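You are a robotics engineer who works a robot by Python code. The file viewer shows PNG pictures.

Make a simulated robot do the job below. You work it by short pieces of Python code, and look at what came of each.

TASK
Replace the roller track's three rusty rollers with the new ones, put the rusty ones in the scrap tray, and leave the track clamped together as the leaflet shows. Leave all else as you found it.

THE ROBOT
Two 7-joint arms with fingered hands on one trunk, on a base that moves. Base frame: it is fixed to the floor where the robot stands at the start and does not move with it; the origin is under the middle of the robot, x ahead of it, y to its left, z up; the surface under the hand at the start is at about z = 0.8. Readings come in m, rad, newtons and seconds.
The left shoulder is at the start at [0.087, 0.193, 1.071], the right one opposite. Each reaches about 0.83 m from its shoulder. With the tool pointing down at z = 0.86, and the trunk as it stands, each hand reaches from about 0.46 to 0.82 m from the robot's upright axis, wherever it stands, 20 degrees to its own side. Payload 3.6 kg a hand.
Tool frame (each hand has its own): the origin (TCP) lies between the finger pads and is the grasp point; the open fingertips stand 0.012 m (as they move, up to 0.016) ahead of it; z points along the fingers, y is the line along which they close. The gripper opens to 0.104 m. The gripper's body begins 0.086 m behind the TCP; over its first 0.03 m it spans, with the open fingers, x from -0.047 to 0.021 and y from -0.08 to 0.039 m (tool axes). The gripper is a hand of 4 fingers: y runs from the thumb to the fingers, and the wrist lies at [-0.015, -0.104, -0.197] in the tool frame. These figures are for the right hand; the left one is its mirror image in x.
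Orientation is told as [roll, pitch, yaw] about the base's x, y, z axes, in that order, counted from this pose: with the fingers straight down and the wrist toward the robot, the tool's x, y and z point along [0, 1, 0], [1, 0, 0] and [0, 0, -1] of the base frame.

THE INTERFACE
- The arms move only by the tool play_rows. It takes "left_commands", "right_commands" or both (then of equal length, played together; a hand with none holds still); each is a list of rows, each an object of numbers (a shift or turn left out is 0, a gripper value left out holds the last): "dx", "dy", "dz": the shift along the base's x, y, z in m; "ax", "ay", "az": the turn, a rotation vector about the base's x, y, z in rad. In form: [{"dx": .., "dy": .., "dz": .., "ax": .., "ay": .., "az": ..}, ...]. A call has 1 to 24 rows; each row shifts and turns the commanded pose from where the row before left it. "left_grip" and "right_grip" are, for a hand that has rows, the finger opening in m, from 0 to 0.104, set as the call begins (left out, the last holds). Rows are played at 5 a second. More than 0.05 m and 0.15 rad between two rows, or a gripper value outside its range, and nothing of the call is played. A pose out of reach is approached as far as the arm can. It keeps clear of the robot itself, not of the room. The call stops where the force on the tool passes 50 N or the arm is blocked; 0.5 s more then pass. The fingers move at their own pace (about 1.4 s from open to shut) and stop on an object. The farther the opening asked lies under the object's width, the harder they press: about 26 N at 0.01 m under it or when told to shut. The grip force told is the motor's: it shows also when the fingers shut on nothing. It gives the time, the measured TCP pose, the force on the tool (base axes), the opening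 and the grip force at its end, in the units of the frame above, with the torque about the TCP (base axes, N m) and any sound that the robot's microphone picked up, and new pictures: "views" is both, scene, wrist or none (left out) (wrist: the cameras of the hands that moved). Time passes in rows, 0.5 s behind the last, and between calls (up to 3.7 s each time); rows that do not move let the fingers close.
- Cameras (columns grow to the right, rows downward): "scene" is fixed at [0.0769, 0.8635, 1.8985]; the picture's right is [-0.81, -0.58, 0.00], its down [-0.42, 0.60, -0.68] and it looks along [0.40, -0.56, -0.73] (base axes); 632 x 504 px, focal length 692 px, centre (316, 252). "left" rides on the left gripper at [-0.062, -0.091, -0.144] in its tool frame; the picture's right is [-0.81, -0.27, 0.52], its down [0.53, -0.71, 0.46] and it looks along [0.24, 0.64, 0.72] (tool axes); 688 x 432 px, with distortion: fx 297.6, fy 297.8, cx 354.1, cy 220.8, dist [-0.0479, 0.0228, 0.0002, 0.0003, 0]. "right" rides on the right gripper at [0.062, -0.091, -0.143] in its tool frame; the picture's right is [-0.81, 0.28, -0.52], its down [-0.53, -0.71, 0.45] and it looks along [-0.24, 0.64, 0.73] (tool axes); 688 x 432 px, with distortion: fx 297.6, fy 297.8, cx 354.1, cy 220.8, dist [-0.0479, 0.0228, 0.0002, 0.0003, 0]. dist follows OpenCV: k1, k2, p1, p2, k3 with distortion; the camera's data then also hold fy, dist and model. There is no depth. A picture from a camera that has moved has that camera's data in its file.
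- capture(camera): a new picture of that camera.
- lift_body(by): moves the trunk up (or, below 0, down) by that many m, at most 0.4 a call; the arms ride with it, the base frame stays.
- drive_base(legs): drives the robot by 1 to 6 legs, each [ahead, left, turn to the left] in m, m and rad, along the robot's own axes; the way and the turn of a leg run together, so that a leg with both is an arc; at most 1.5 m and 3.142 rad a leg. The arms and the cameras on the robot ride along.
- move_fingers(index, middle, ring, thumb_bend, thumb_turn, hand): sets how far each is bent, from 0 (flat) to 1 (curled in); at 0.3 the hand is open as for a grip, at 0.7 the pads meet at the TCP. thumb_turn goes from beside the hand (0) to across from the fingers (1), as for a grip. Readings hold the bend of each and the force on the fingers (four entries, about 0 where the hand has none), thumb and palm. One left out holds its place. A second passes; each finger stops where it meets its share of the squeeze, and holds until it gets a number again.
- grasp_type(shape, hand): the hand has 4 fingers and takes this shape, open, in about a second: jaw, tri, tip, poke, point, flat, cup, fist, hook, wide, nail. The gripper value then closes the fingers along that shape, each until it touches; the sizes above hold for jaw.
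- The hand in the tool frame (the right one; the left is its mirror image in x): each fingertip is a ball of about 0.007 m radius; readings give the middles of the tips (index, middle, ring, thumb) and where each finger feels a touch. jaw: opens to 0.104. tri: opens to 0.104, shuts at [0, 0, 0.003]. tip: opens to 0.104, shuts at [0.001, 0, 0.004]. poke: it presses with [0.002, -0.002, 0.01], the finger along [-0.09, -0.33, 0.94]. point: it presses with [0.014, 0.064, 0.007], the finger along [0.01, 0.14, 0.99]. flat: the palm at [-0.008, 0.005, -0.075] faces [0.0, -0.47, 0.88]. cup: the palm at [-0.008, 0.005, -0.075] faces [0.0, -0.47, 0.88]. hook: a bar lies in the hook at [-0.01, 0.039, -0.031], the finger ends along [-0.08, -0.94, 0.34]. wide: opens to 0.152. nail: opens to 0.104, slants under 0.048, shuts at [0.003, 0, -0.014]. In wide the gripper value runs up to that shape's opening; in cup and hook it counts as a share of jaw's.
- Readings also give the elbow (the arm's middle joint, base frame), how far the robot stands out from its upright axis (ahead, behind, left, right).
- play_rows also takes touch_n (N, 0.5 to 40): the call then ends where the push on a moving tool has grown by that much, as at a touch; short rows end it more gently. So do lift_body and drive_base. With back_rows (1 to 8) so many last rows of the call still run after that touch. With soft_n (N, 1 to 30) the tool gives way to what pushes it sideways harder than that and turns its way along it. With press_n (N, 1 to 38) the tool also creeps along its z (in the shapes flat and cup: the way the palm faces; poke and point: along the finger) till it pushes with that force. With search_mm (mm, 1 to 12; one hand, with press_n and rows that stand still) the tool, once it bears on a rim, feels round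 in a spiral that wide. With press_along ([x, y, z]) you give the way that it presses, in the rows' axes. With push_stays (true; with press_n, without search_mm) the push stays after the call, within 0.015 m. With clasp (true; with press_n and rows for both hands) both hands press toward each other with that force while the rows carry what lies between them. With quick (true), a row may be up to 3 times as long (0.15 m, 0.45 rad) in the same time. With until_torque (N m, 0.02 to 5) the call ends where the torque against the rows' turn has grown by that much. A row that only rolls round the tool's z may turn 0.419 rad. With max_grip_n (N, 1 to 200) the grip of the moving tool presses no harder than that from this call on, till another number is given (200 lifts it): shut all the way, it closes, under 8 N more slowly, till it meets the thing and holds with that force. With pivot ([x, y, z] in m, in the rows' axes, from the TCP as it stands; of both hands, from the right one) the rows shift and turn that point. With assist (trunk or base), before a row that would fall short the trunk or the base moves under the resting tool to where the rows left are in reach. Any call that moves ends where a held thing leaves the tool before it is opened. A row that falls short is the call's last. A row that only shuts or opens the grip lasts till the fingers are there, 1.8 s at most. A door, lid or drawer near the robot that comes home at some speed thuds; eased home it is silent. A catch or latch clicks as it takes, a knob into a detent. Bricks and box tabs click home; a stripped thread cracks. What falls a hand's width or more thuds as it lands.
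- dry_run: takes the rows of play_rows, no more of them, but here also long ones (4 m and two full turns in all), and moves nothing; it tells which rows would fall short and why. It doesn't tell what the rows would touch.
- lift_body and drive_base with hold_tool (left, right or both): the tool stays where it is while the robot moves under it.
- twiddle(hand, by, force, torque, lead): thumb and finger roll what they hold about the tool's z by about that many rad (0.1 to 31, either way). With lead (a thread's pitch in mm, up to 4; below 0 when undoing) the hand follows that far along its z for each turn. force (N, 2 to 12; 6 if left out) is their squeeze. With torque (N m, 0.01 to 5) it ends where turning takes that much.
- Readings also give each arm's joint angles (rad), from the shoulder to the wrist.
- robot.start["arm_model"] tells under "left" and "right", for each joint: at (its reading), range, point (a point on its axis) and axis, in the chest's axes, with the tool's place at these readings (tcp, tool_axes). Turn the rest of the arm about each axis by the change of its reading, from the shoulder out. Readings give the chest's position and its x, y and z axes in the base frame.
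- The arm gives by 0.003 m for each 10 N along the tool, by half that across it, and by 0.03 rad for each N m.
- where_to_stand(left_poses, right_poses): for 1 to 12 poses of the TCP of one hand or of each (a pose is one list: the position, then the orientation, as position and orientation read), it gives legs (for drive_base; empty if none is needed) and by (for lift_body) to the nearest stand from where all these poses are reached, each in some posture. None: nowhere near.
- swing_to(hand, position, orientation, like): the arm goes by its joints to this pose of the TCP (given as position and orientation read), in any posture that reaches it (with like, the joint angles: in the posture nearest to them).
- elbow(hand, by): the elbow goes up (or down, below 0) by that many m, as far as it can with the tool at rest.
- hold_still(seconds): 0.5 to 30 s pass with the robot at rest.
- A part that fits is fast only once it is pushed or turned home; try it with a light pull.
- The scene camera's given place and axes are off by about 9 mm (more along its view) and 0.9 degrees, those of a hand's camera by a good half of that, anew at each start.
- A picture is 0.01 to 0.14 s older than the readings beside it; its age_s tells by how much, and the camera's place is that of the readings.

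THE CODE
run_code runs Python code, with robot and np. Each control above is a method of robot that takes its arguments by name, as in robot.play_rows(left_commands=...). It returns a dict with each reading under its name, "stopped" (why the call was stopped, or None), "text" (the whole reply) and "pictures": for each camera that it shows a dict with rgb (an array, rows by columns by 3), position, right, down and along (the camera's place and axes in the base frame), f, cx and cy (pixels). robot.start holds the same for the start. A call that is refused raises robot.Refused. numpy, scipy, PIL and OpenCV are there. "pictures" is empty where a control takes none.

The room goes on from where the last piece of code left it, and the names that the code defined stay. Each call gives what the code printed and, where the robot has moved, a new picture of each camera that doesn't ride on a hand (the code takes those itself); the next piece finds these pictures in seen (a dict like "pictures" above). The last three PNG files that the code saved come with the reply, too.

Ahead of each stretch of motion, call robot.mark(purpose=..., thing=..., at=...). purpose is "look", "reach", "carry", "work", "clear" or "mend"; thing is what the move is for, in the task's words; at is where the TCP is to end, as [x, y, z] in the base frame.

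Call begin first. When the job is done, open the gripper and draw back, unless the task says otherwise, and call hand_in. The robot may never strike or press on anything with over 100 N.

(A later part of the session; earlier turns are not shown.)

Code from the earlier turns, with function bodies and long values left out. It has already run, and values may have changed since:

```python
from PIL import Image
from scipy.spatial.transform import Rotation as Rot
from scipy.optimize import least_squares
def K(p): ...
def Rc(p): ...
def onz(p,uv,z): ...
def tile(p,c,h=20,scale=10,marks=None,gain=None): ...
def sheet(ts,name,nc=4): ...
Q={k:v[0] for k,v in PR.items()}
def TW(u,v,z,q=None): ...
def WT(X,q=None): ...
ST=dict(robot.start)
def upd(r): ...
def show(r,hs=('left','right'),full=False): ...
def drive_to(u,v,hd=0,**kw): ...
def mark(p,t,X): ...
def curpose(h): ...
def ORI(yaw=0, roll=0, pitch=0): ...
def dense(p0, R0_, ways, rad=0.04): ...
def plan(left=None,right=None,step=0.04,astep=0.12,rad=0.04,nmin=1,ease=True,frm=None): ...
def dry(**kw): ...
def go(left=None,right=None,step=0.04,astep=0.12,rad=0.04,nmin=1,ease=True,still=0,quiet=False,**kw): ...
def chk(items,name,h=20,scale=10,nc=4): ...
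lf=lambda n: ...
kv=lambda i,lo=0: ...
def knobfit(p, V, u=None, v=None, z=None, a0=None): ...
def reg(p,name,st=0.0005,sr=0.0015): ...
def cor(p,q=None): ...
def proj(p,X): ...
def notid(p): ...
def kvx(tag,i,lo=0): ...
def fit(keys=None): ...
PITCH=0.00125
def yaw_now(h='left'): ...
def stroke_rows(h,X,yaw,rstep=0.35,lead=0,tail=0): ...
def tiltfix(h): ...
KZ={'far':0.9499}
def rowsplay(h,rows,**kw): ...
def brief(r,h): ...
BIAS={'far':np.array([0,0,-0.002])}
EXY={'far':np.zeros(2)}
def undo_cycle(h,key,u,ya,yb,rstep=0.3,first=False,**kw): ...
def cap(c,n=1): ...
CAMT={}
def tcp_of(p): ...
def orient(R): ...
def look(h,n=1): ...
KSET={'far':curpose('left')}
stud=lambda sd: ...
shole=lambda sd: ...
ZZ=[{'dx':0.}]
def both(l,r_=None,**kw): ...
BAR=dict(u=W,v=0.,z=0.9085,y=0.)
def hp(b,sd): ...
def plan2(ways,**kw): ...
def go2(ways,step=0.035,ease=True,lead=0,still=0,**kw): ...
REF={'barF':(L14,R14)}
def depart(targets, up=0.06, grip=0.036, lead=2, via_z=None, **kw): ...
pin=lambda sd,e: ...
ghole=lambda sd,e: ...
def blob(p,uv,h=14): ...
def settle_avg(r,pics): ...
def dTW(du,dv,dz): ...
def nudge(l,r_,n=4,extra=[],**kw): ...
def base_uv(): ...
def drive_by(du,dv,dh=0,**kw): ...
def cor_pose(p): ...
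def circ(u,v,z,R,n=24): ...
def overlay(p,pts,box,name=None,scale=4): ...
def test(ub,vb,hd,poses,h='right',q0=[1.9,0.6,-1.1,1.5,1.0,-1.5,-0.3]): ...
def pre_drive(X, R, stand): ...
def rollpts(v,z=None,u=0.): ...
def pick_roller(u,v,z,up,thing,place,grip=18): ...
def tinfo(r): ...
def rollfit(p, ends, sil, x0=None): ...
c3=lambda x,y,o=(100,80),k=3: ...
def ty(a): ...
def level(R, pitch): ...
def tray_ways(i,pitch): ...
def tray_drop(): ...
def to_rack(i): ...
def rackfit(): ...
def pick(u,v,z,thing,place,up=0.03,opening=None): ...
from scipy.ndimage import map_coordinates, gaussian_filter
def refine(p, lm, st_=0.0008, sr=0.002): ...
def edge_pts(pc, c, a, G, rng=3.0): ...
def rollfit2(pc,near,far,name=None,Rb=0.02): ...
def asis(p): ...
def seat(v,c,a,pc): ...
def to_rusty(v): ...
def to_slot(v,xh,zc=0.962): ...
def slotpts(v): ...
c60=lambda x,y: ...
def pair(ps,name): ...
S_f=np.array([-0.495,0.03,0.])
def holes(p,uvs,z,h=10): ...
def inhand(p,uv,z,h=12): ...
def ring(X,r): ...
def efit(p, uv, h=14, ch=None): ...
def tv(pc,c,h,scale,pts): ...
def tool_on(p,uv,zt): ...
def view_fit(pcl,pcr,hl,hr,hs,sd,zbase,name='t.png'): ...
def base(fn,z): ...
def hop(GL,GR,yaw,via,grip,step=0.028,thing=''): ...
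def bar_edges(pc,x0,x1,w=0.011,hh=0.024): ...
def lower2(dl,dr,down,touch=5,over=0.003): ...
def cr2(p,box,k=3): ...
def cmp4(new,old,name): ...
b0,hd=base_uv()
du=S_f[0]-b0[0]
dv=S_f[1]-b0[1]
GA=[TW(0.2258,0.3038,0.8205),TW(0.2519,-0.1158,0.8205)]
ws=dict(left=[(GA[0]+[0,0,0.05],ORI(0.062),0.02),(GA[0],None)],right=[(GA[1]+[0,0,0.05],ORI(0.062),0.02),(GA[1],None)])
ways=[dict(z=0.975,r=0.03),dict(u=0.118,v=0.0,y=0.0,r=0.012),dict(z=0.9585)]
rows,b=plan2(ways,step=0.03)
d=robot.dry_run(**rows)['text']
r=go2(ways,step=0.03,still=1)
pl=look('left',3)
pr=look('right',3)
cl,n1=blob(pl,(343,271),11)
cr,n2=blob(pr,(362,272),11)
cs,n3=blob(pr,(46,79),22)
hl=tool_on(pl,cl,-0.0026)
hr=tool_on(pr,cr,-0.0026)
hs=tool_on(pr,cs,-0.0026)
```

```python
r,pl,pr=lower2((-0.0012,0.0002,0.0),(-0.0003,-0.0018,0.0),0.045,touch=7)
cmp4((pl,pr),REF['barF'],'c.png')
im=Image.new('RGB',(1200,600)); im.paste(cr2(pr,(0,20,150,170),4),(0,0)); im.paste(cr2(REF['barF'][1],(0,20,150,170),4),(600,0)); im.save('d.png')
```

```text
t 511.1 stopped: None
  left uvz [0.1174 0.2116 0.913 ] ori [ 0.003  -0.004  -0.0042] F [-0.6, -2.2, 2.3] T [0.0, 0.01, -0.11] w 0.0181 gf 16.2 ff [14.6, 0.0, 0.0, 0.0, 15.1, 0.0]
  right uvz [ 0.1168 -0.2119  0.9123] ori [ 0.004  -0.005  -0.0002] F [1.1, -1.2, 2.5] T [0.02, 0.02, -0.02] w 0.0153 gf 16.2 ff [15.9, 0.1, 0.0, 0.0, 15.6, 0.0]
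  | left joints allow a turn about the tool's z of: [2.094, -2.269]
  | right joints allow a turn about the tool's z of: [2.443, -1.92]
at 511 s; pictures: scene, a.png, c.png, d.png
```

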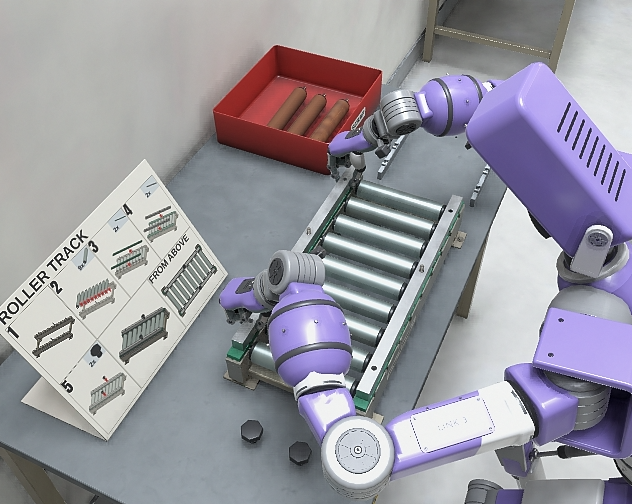

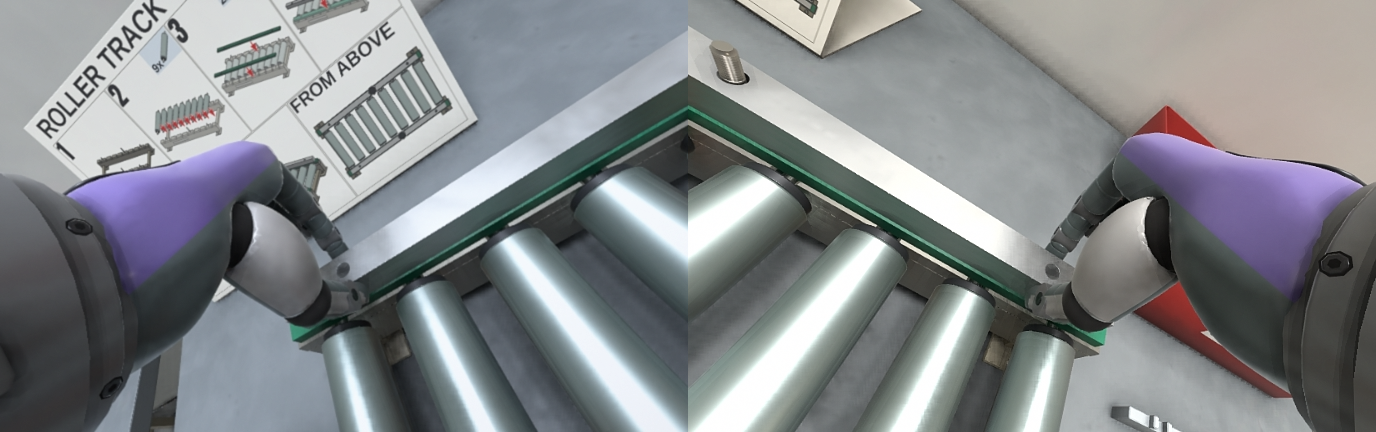

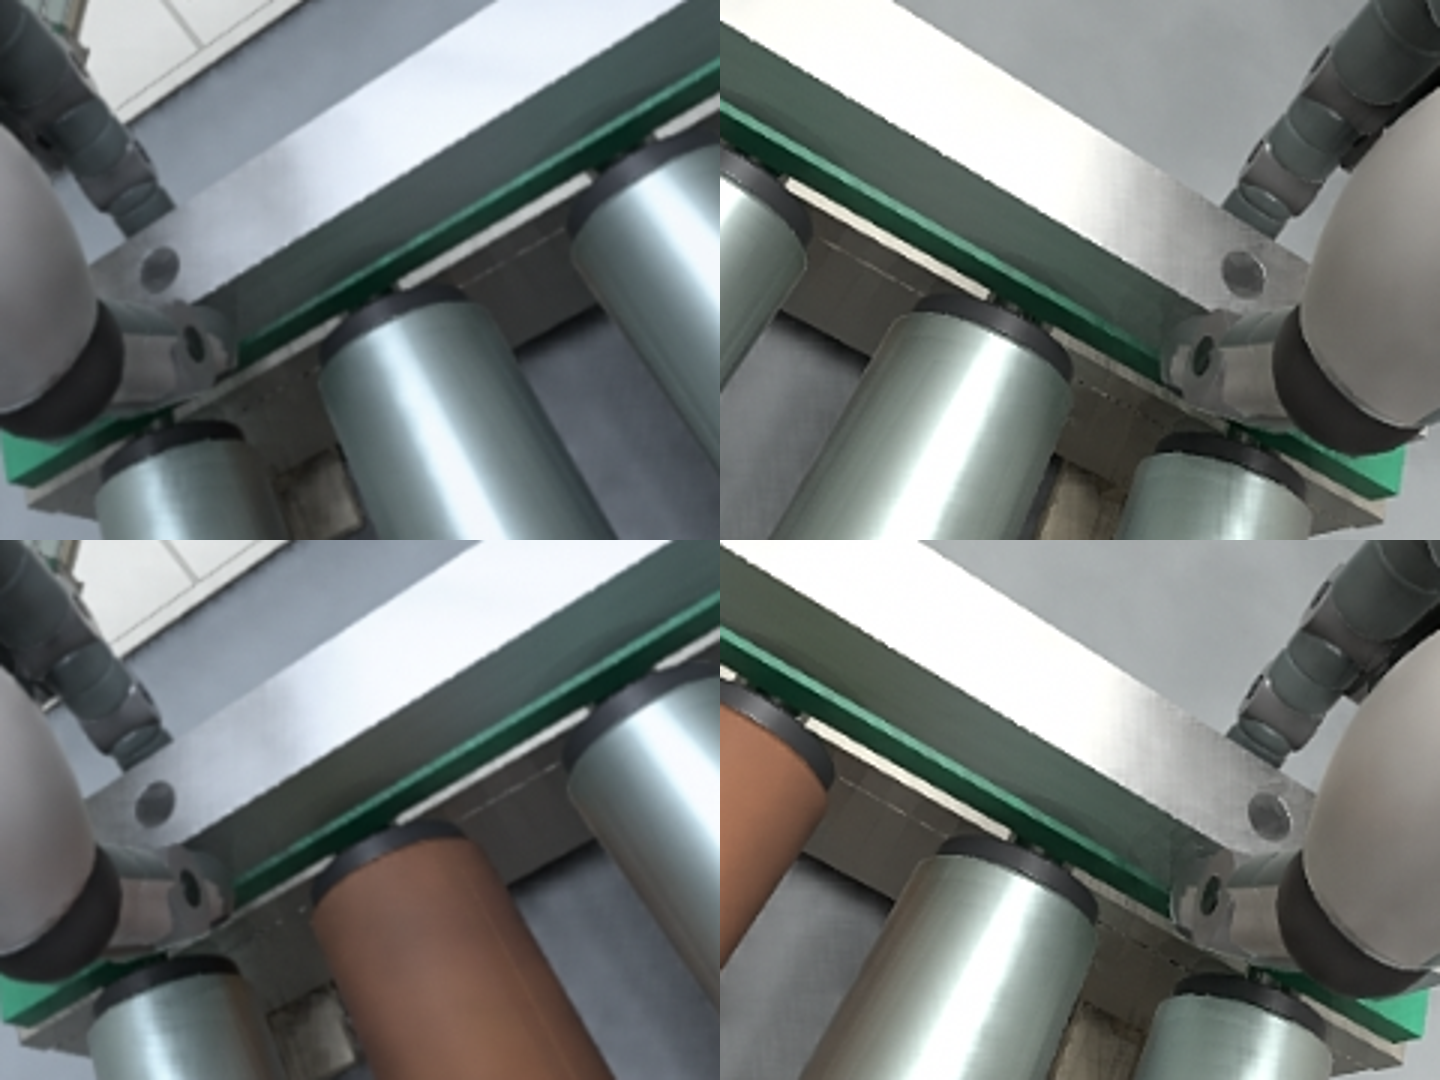

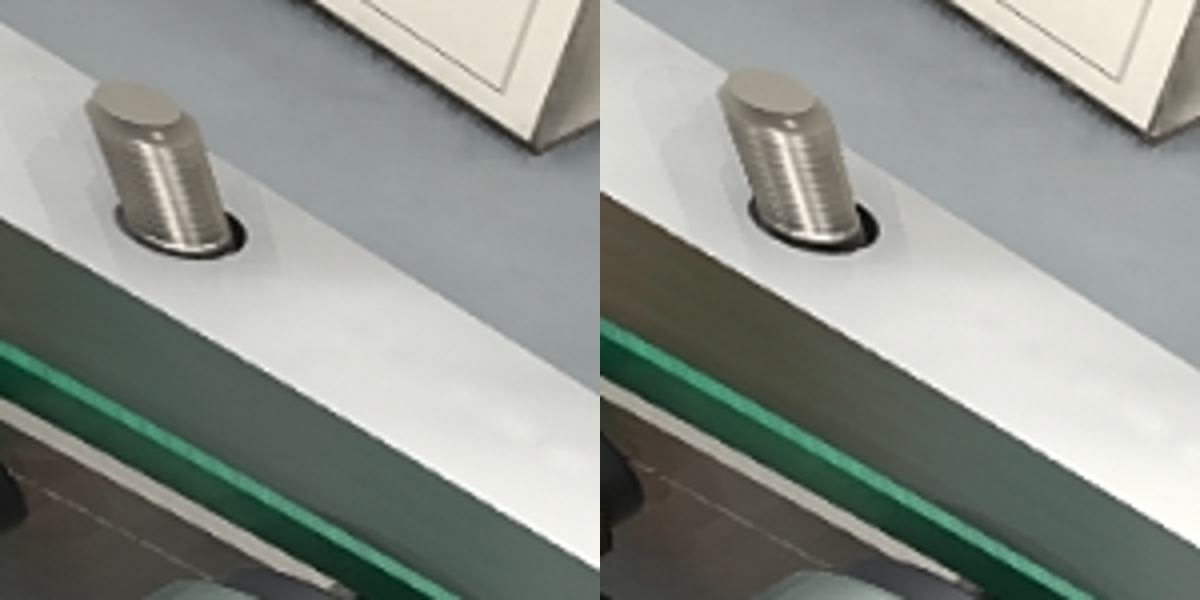

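```python
def fakecam(p,X,R):
    t,Rm=CAMT[p['cam']]; o={k:v for k,v in p.items() if k not in('_R','id')}; o['position']=X+R@t; o['right'],o['down'],o['along']=(R@Rm).T; return o
for u,v,z,y in ((0.09,-0.29,0.99,0.6),(0.10,-0.27,0.96,0.6),(0.11,-0.27,0.96,0.5),(0.11,-0.28,0.96,0.8)):
    o=fakecam(pr,TW(u,v,z),ORI(y)); print((u,v,z,y),np.round(proj(o,np.array([stud(1)(Q),stud(1)(Q)+[0,0,0.04]]))),WT(o['position']),np.linalg.norm(o['position']-stud(1)(Q)))
print(KSET,KZ,BIAS,EXY,PITCH)
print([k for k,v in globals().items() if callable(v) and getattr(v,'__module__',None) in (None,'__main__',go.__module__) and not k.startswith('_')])
```

```text
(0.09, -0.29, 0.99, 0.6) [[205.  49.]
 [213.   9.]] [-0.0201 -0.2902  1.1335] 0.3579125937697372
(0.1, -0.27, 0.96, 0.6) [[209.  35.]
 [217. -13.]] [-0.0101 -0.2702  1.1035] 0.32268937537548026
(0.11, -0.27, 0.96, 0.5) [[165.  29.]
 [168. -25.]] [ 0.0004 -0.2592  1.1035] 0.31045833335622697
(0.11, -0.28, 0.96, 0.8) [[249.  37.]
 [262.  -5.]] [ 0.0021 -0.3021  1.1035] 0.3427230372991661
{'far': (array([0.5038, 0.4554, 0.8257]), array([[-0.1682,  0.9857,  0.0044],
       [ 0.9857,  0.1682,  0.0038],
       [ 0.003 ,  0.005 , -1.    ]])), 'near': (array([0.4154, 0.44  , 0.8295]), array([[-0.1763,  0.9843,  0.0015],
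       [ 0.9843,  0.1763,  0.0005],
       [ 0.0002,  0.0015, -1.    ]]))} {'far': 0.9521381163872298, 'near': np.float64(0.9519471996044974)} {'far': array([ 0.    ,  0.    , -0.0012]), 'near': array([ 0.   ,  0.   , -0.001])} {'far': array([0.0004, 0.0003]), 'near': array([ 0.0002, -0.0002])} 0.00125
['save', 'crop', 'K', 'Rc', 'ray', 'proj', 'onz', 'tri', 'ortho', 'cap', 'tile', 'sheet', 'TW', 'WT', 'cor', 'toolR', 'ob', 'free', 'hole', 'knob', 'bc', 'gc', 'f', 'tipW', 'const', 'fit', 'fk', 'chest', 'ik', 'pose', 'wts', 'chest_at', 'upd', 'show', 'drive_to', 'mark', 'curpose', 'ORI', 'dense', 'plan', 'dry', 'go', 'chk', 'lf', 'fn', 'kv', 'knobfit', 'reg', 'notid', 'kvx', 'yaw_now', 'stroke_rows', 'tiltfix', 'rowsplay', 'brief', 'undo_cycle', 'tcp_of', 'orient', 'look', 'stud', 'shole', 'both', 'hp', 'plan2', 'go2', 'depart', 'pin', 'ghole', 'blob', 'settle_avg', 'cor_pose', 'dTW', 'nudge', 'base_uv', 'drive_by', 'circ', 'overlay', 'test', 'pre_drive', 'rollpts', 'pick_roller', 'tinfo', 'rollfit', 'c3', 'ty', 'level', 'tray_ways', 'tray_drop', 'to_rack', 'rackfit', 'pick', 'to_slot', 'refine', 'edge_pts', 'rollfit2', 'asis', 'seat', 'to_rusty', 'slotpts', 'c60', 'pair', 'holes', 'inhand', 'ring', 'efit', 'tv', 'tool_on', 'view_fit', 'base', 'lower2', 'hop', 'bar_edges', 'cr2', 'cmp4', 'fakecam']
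at 511 s; pictures: none, as the robot has not moved
```

```python
KF=TW(0.0404,0.358,0.832); KN=TW(-0.0515,0.3595,0.832)
ps=cap('scene',3); print('scene',WT(onz(cor(ps),(251.3,429.3),0.832)),WT(onz(cor(ps),(299.8,451.3),0.832)))
mark('clear','far bar',np.r_[ST['right_position'][:2],0.96])
p,_=curpose('left'); q,_=curpose('right')
rows=plan(left=[(np.r_[p[:2],0.958],None,0.02),(np.r_[KF[:2],0.95],ORI(0.3),0.04),(np.r_[KF[:2],0.875],None)],right=[(np.r_[q[:2],0.958],None,0.02),(TW(0.10,-0.26,0.99),ORI(0.35),0.04),(TW(0.09,-0.28,1.0),ORI(0.5))],step=0.03)
for k in rows: rows[k]=ZZ*2+rows[k]+ZZ
d=robot.dry_run(**rows)['text']; assert 'every row' in d,d
mark('reach','far knob',KF-[0,0,0.003])
r=upd(robot.play_rows(**rows,left_grip=0.05,right_grip=0.036)); show(r)
pl=look('left',3); pr=look('right',2); settle_avg(r,[pl,pr]); pair([(pl,pr)],'a.png')
c=proj(asis(pl),KF); tv(asis(pl),c,45,10,[ring(KF,0.0193)]).save('t.png')
```

```text
scene [0.0412 0.3594 0.832 ] [-0.0515  0.3607  0.832 ]
t 516.2 stopped: None
  left uvz [0.0396 0.3575 0.8713] ori [-0.004   0.      0.3038] F [0.1, 0.5, 0.8] T [-0.01, 0.01, 0.01] w 0.0495 gf 0.1 ff [0.0, 0.0, 0.0, 0.0, 0.0, 0.0]
  right uvz [ 0.089  -0.2798  0.9989] ori [-0.004   0.003   0.5048] F [0.4, 0.1, -0.6] T [-0.02, -0.02, -0.01] w 0.035 gf 0.1 ff [0.0, 0.0, 0.0, 0.1, 0.1, 0.0]
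  | left joints allow a turn about the tool's z of: [3.491, -2.269]
  | right joints allow a turn about the tool's z of: [2.793, -1.396]
at 516 s; pictures: scene, a.png, t.png
```

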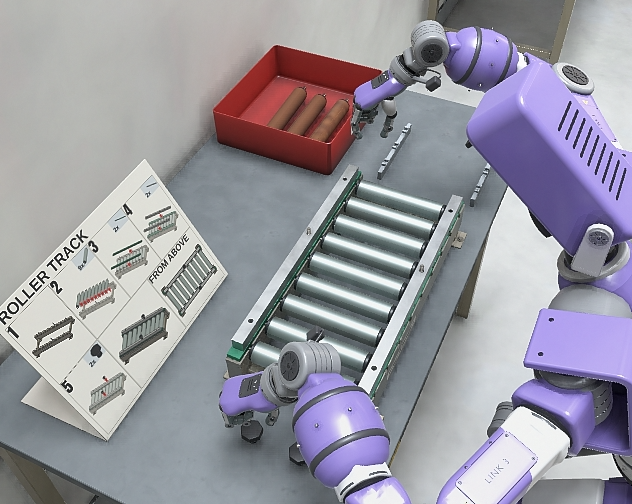

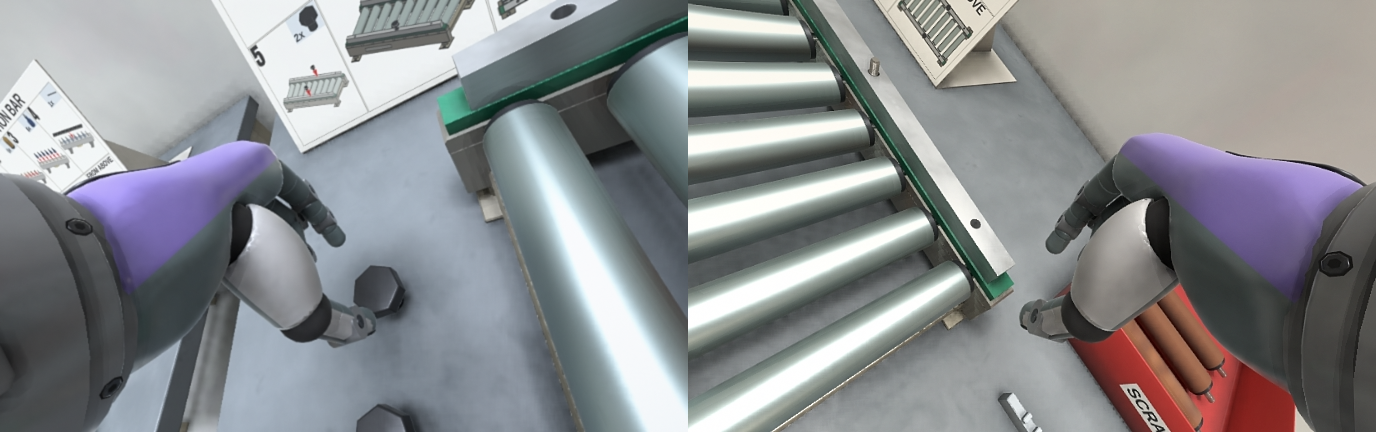

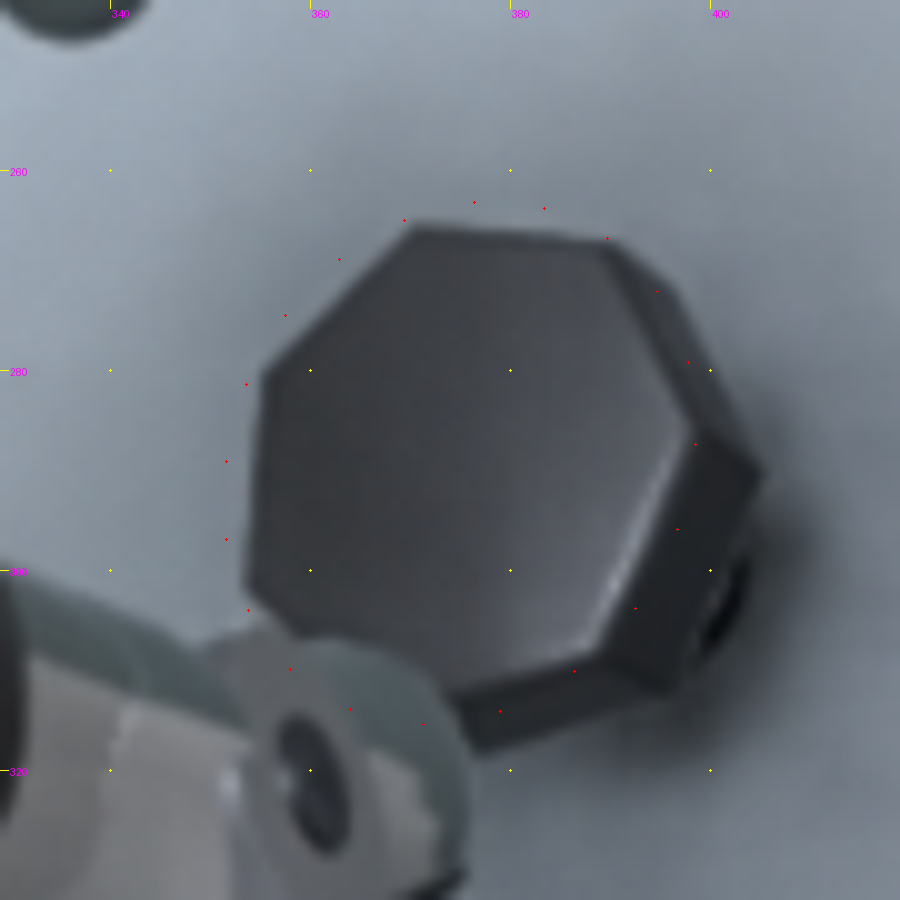

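```python
def hept(pc,V,z=None,c0=None):
    # V: {index (clockwise from above): uv}; gives middle (uvz) and the angle of vertex 0
    idx=list(V); X0=[WT(onz(pc,V[i],z or c0)) for i in idx]; m=np.mean(X0,0); a0=np.arctan2(*(X0[0]-m)[[1,0]])+idx[0]*2*np.pi/7
    def res(x): return np.r_[np.concatenate([proj(pc,TW(x[0]+Q['kr']*np.cos(x[3]-i*2*np.pi/7),x[1]+Q['kr']*np.sin(x[3]-i*2*np.pi/7),x[2]))-V[i] for i in idx]),(x[2]-(z or c0))/(1e-5 if z else 0.01)]
    s=least_squares(res,np.r_[m,a0],x_scale=[.01,.01,.01,1]); print('knob',s.x,'res',np.abs(s.fun[:-1]).max().round(2)); return s.x
def best_yaw(a,near):
    st=np.pi/7; y=a+st/2; return y+np.round((near-y)/st)*st
V={0:(370.2,265.3),1:(389.8,267.2),2:(398.8,286),3:(388.8,308.3),5:(353.5,301.8),6:(355.3,280.3)}
hept(asis(pl),V,c0=0.832); x=hept(asis(pl),V,z=0.8318); y=best_yaw(x[3],0.35); print('yaw',y,'tcp',WT(tcp_of(pl)[0]),WT(np.array(ST['left_position'])))
G=TW(x[0],x[1],0.8318-0.0028)+(np.array(ST['left_position'])-tcp_of(pl)[0])*[1,1,0]
r=go(left=[(G+[0,0,0.015],ORI(y),0.01),(G,None)],step=0.015,astep=0.1,still=1)
pl=look('left',2); settle_avg(r,[pl]); print(WT(np.array(ST['left_position'])))
c=proj(asis(pl),TW(*x[:3])); tv(asis(pl),c,50,9,[ring(TW(*x[:3]),0.0193)]).save('t.png')
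```

```text
knob [0.0412 0.3591 0.8292 0.116 ] res 0.29
knob [0.0402 0.3578 0.8318 0.1157] res 0.6
yaw 0.34006431262328013 tcp [0.0397 0.3584 0.8711] [0.0397 0.358  0.8712]
t 517.6 stopped: None
  left uvz [0.0376 0.3571 0.8298] ori [0.007  0.002  0.3378] F [-0.6, 0.0, 0.0] T [-0.02, -0.02, 0.02] w 0.0495 gf 0.1 ff [0.0, 0.0, 0.0, 0.0, 0.0, 0.0]
  | left joints allow a turn about the tool's z of: [3.665, -2.094]
[0.0382 0.3574 0.8299]
at 518 s; pictures: scene, t.png
```

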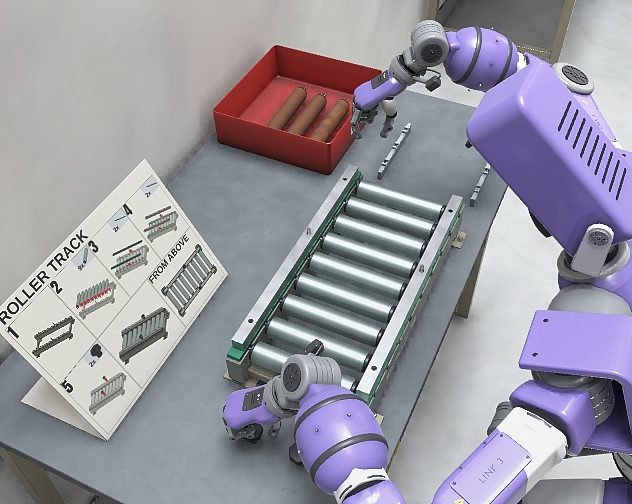

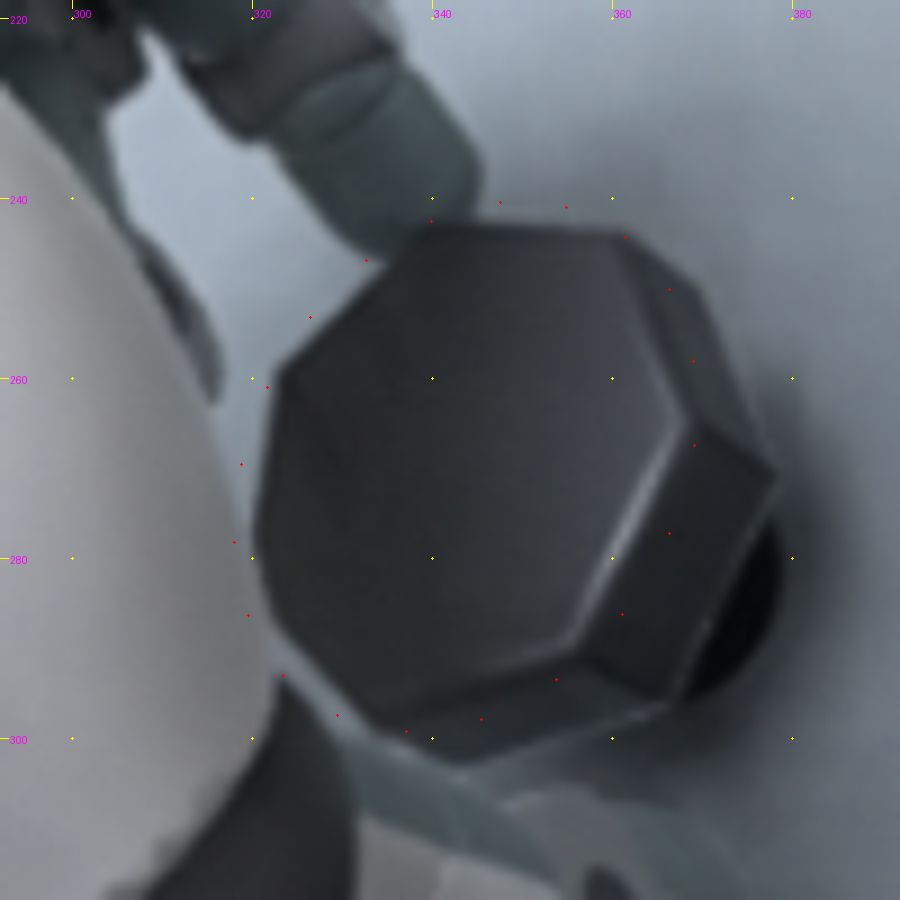

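```python
V2={0:(339.6,242.5),1:(361.2,243.8),2:(369,264.5),3:(355.5,290),4:(332.5,297.8),6:(323,259.3)}
for R_ in (0.0193,0.0188):
    k0=Q['kr']; Q['kr']=R_; hept(asis(pl),V2,c0=0.832); x2=hept(asis(pl),V2,z=0.8318); Q['kr']=k0
T,Rt=tcp_of(pl); print('tool',Rt.T@(TW(*x2[:3])-T))
d=TW(*x2[:3])-T; d[2]=(0.8318-0.0028)-(T[2]+ST['left_position'][2])/2; print(d)
r=rowsplay('left',[dict(dx=float(d[0]),dy=float(d[1]),dz=float(d[2]))]+ZZ*2,grip=0.02,max_grip_n=10); brief(r,'left'); print(r['left_touch'])
mark('carry','far knob',TW(0.118,Q['vk'],0.949))
r=rowsplay('left',[dict(dz=0.003),dict(dz=0.007),dict(dz=0.01),dict(dz=0.005)]); brief(r,'left'); print(r['left_touch'])
pl=look('left',3); settle_avg(r,[pl]); tile(pl,(345,270),50,9,gain=0.7).save('t.png')
```

```text
knob [0.0415 0.3593 0.8301 0.119 ] res 0.74
knob [0.0406 0.3582 0.8318 0.1195] res 0.8
knob [0.0397 0.3568 0.8337 0.1189] res 0.75
knob [0.0406 0.358  0.8318 0.1184] res 0.88
tool [-0.0002  0.0018 -0.0018]
[ 0.0016  0.0007 -0.001 ]
t 518.7 None [0.0404 0.3582 0.8299] [0.007  0.002  0.3378] F [1.1, 0.3, -0.6] [-0.15, 0.4, 0.58] T [0.02, -0.02, 0.01] w 0.0361 gf 10.2 []
[[-0.0012, 0.0187, 0.0048], None, None, [0.0001, -0.0206, 0.0035]]
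t 519.9 None [0.0422 0.3599 0.853 ] [0.007  0.002  0.3378] F [0.2, 0.5, 0.7] None T [0.01, -0.02, 0.02] w 0.0355 gf 9.6 []
[[-0.0009, 0.0185, 0.0038], None, None, [0.0007, -0.0203, 0.0034]]
at 520 s; pictures: scene, t.png
```

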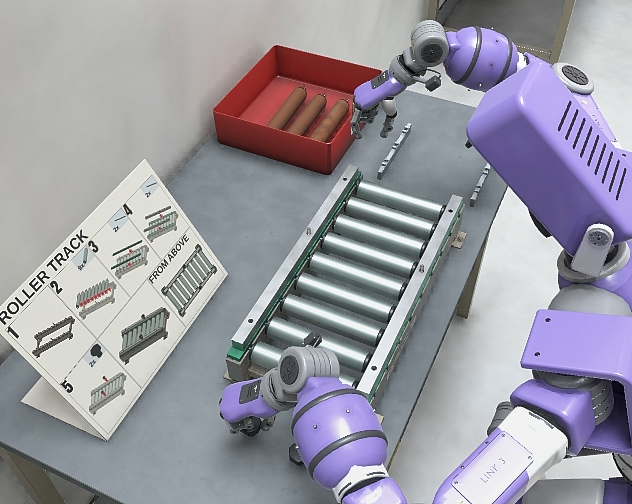

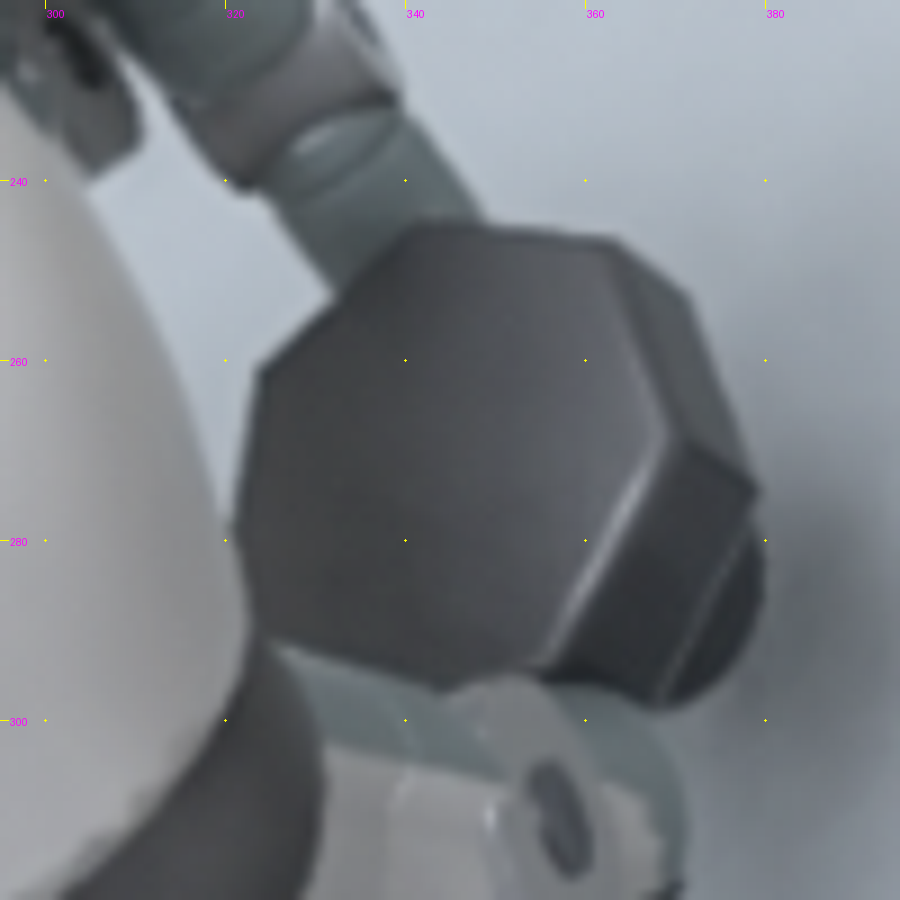

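```python
Q['kr']=0.0191
V3={0:(340.8,244.8),1:(362.8,246.5),2:(370,268.3),3:(356,293.5),6:(323.6,261.3)}
T,Rt=tcp_of(pl); x3=hept(asis(pl),V3,z=T[2]+0.002); kh=Rt.T@(TW(*x3[:3])-T); print('in hand',kh)
YK=0.7; X=TW(Q['W'],Q['vk'],0.970)-ORI(YK)@kh
p,_=curpose('left')
ws=[(np.r_[p[:2],0.985],None,0.04),(np.r_[X[:2],0.985],ORI(YK),0.012),(X,None)]
rows=dry(left=ws,step=0.036); assert 'every row' in robot.dry_run(**rows)['text']
r=go(left=ws,step=0.036,still=1); print(r['left_touch'])
pl=look('left',3); pr=look('right',3); settle_avg(r,[pl]); pair([(pl,pr)],'a.png')
def knob_pts(C,a=None):
    P=[ring(C,0.0191)[::1],ring(C-[0,0,0.0318],0.0095)]
    return P
def kview(pcl,pcr,kh,sd,name='t.png'):
    C=pcl['tcp']+pcl['Rt']@kh; S=stud(sd)(Q); print('knob top',WT(C)-[sd*Q['W'],Q['vk'],0])
    pts=knob_pts(C)+[ring(S,0.003),ring(np.r_[S[:2],Q['zb']],0.004)]
    sheet([tv(pcl,proj(pcl,C-[0,0,0.022]),55,7,pts),tv(pcr,proj(pcr,C-[0,0,0.026]),38,10,pts)],name,2)
kview(asis(pl),asis(pr),kh,1)
```

```text
knob [0.0423 0.3595 0.8562 0.1005] res 0.96
in hand [-0.0002 -0.0005 -0.002 ]
17 rows: every row is in reach
t 523.8 stopped: None
  left uvz [ 0.1144 -0.0299  0.9689] ori [ 0.     -0.002   0.7038] F [-0.5, -0.8, -0.3] T [0.0, 0.01, 0.0] w 0.0355 gf 10.0 ff [8.5, 0.0, 0.1, 0.0, 8.5, 0.1]
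  | left joints allow a turn about the tool's z of: [2.618, -0.524]
[[-0.0008, 0.0195, 0.004], None, None, [-0.0009, -0.0196, 0.003]]
knob top [-0.0033 -0.0016  0.9699]
at 524 s; pictures: scene, a.png, t.png
```

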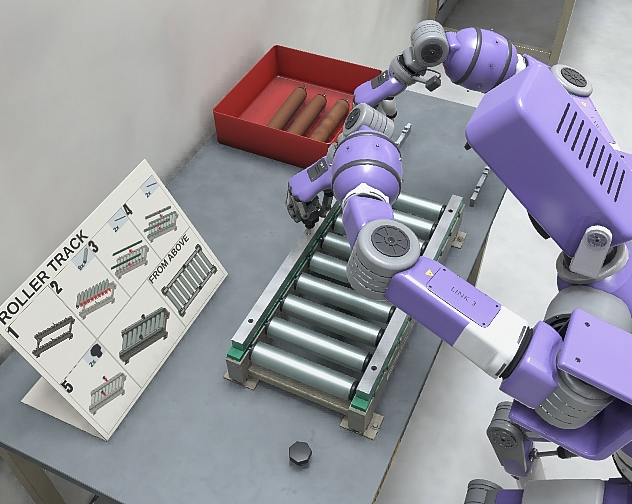

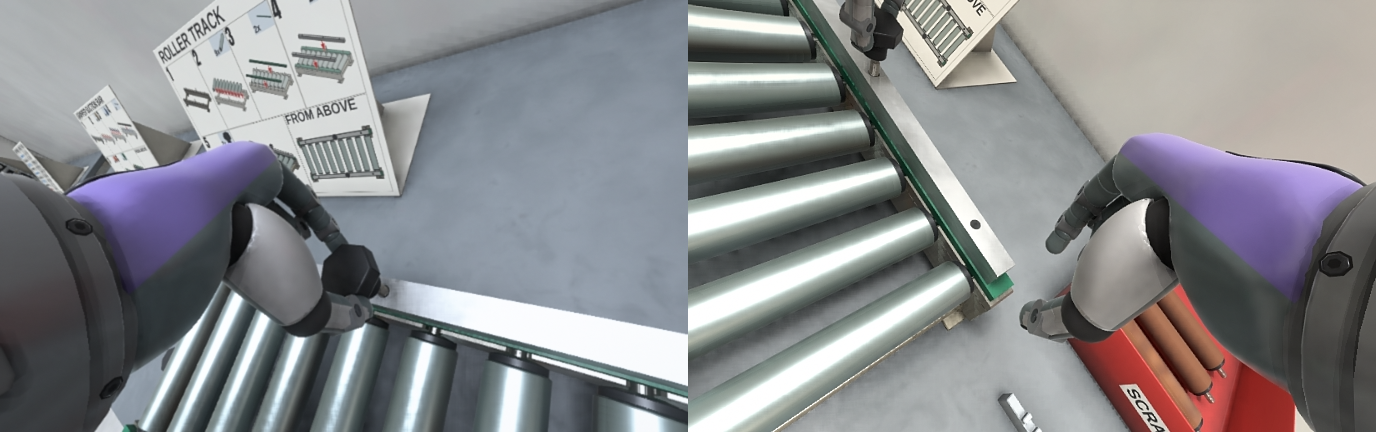

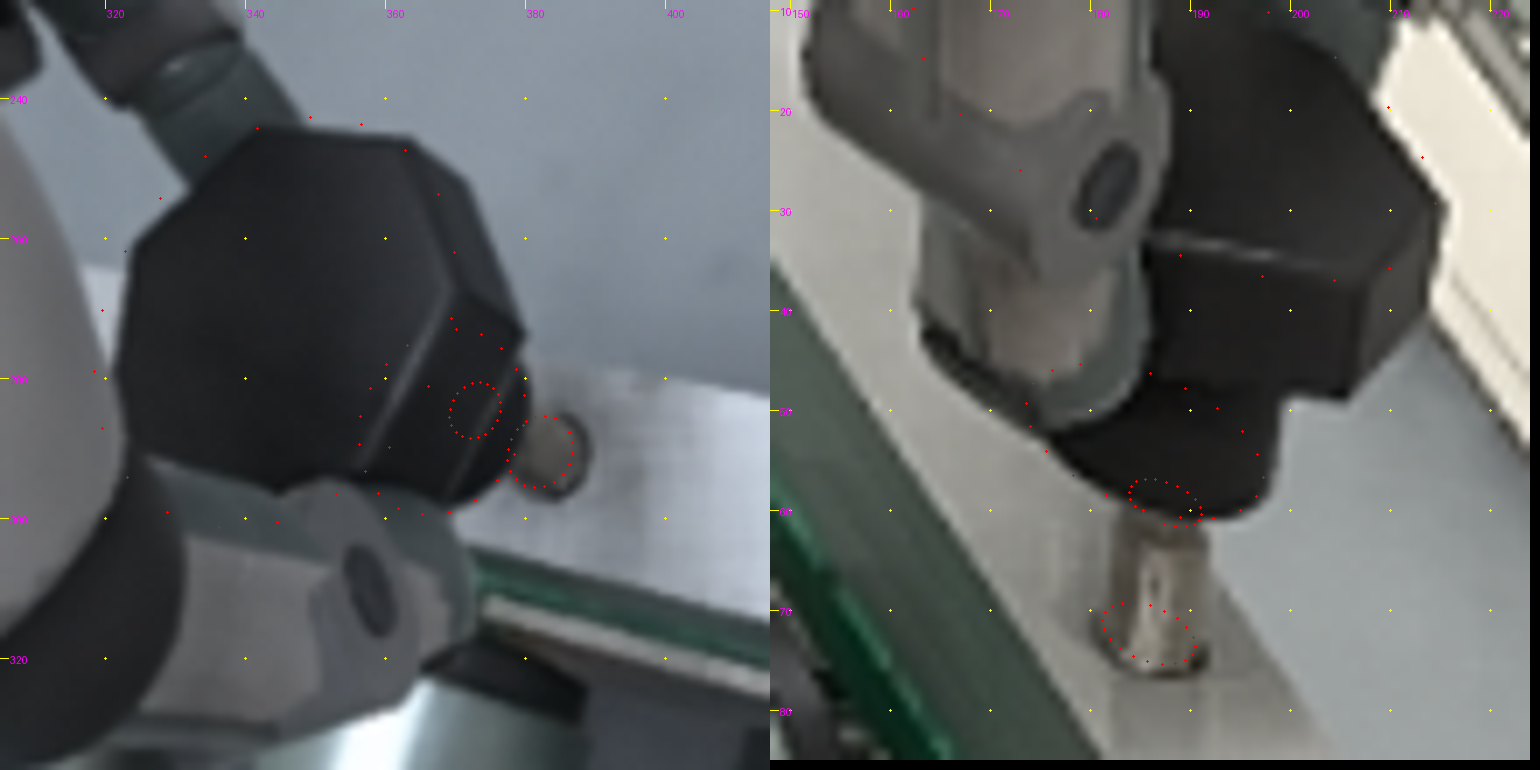

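```python
def mkcam(p,x):
    pc=asis(p); X0=pc['tcp']; dR=Rot.from_rotvec(x[3:]).as_matrix(); o=dict(pc); o['position']=X0+x[:3]+dR@(pc['position']-X0); o['right'],o['down'],o['along']=(dR@Rc(pc)).T; o['tcp']=X0+x[:3]; o['Rt']=dR@pc['Rt']; return o
def joint(pl,pr,kh,sd,sl,sr,kr_,rd=None):
    # sl,sr: stud foot seen by left/right; kr_: middle of the stem's lower end seen by the right
    B=base(stud(sd),Q['zb'])
    def res(x):
        a,b=mkcam(pl,x[:6]),mkcam(pr,x[6:12]); C=a['tcp']+a['Rt']@(kh+x[12:]); 
        e=[(proj(a,B)-sl)/0.5,(proj(b,B)-sr)/0.4,(proj(b,C-[0,0,0.0318])-kr_)/0.5,x[:3]/0.0012,x[3:6]/0.003,x[6:9]/0.0012,x[9:12]/0.003,x[12:]/[0.0005,0.0005,0.0008]]
        if rd is not None: e.append((a['tcp']-rd)/0.0013)
        return np.concatenate(e)
    s=least_squares(res,np.zeros(15),x_scale=0.001); x=s.x; a,b=mkcam(pl,x[:6]),mkcam(pr,x[6:12]); C=a['tcp']+a['Rt']@(kh+x[12:])
    print('res',np.round(s.fun[:6],1),'kh',kh+x[12:]); return a,b,kh+x[12:],C
C0=asis(pl)['tcp']+asis(pl)['Rt']@kh; m=proj(asis(pr),C0-[0,0,0.0318]); print(m,proj(asis(pl),base(stud(1),Q['zb'])),proj(asis(pr),base(stud(1),Q['zb'])))
a,b,kh2,C=joint(pl,pr,kh,1,np.array([383.7,291.0]),np.array([186.2,73.1]),m+[0.9,0.1],np.array(r['left_position']))
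kview(a,b,kh2,1)
```

```text
[185.6971  53.1111] [382.1595 290.5441] [185.905   72.3609]
res [-0.5  0.1  0.4  0.1 -0.5 -0.2] kh [-0.0006 -0.0004 -0.0018]
knob top [-0.0029 -0.001   0.9703]
at 524 s; pictures: t.png
```

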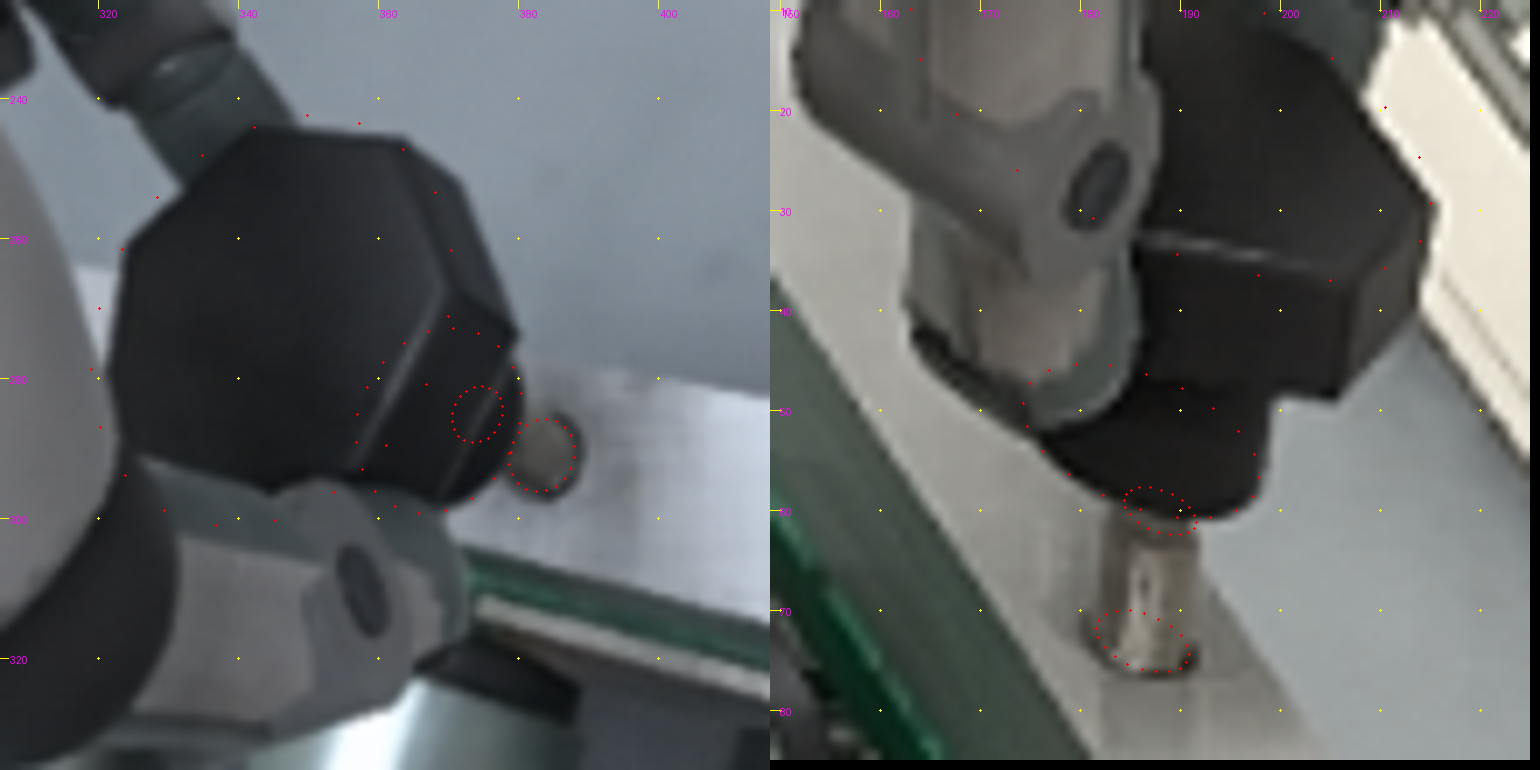

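```python
rows=[dTW(0.0018,0.0006,-0.001),dTW(0.0011,0.0004,-0.002)]+[dict(dz=-0.003)]*4+[dict(dz=-0.002)]*4
r=rowsplay('left',rows,touch_n=3.5); brief(r,'left'); print(r['left_touch'])
pl=look('left',3); pr=look('right',3); kview(asis(pl),asis(pr),kh2,1)
```

```text
t 525.6 stopped in row 7 (left hand): the force on the tool changed by as much as was asked; the commanded pose now lies on the row's line, as far along as the tool got [ 0.1182 -0.0285  0.9588] [-0.002  -0.004   0.7038] F [0.6, 0.8, 0.5] None T [0.0, 0.0, 0.0] w 0.0353 gf 9.9 []
[[-0.0006, 0.0185, 0.0041], None, None, [-0.0008, -0.0203, 0.0033]]
knob top [0.001  0.001  0.9614]
at 526 s; pictures: scene, t.png
```

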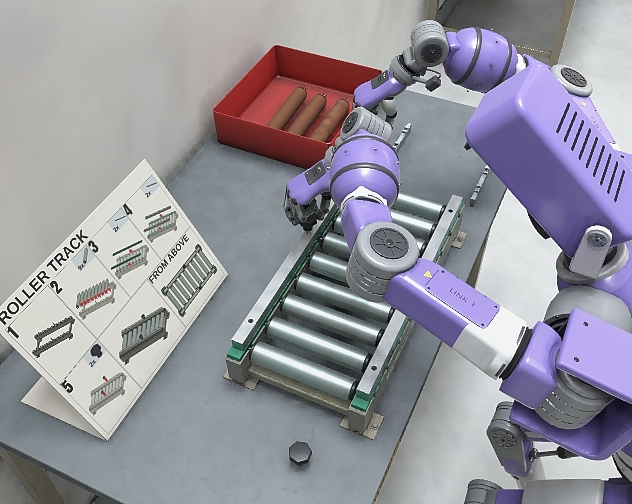

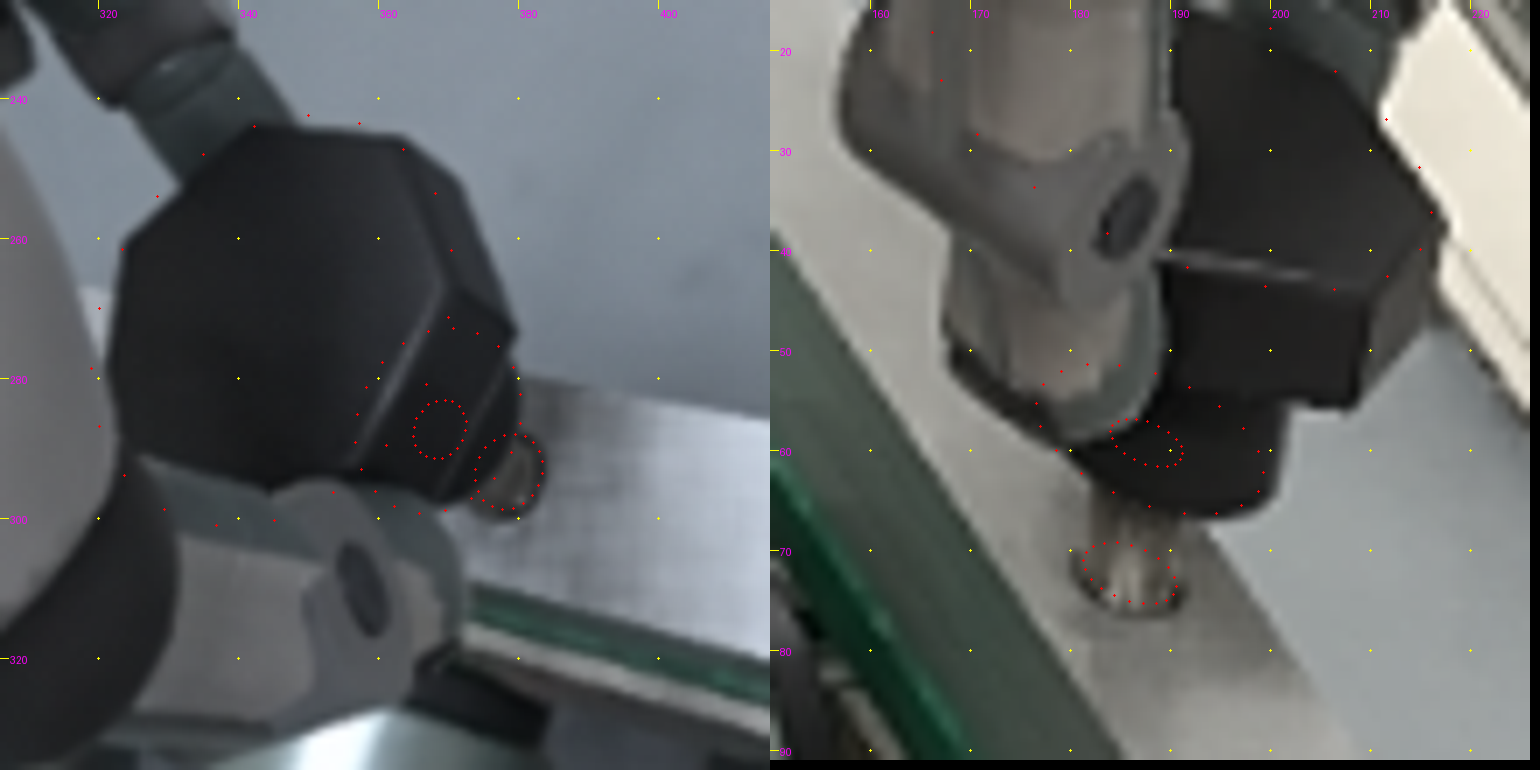

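```python
C0=asis(pl)['tcp']+asis(pl)['Rt']@kh; m=proj(asis(pr),C0-[0,0,0.0318]); print(m,proj(asis(pl),base(stud(1),Q['zb'])),proj(asis(pr),base(stud(1),Q['zb'])))
# outline of the stem's lower end in the right picture
def stemfit(p,m,pts=None):
    from scipy.ndimage import map_coordinates
    g=gaussian_filter(p['rgb'].astype(float).mean(2),0.5); best=None
    an2=np.linspace(0,2*np.pi,60,endpoint=False); pc=asis(p); C=onz(pc,m,C0[2]-0.0318); out=[]
    for R_ in (0.009,0.0095,0.01,0.0105):
        E=proj(pc,C+R_*np.c_[np.cos(an2),np.sin(an2),0*an2]); n=np.roll(E,-1,0)-np.roll(E,1,0); n=np.c_[n[:,1],-n[:,0]]; n/=np.linalg.norm(n,axis=1)[:,None]; n*=np.sign(((E-m)*n).sum(1))[:,None]
        k=n[:,1]>-0.1; E,n=E[k],n[k]; b=(-1,0,0)
        for dx in np.arange(-3,4,0.2):
            for dy in np.arange(-3,3,0.2):
                f=lambda P:map_coordinates(g,[P[:,1]-.5,P[:,0]-.5],order=1)
                s=np.sqrt(np.clip(f(E+[dx,dy]+0.6*n)-f(E+[dx,dy]-0.6*n),0,None)).mean()
                if s>b[0]: b=(s,dx,dy)
        out.append((R_,)+b)
    print(np.round(out,4)); return max(out,key=lambda o:o[1])
o=stemfit(pr,m)
a,b,kh3,C=joint(pl,pr,kh,1,np.array([378.7,294.1]),np.array([186.2,73.1]),m+np.array(o[2:]),np.array(r['left_position']))
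kview(a,b,kh3,1)
```

```text
[187.8109  58.5303] [378.6763 293.3448] [186.0288  72.3296]
[[0.009  5.9428 1.6    1.6   ]
 [0.0095 6.1479 1.2    1.2   ]
 [0.01   6.2264 1.     0.6   ]
 [0.0105 6.2854 0.8    0.2   ]]
res [ 0.  -0.2  0.1 -0.3 -0.2  0.2] kh [-0.0003 -0.0004 -0.0022]
knob top [0.0012 0.0014 0.9619]
at 526 s; pictures: t.png
```

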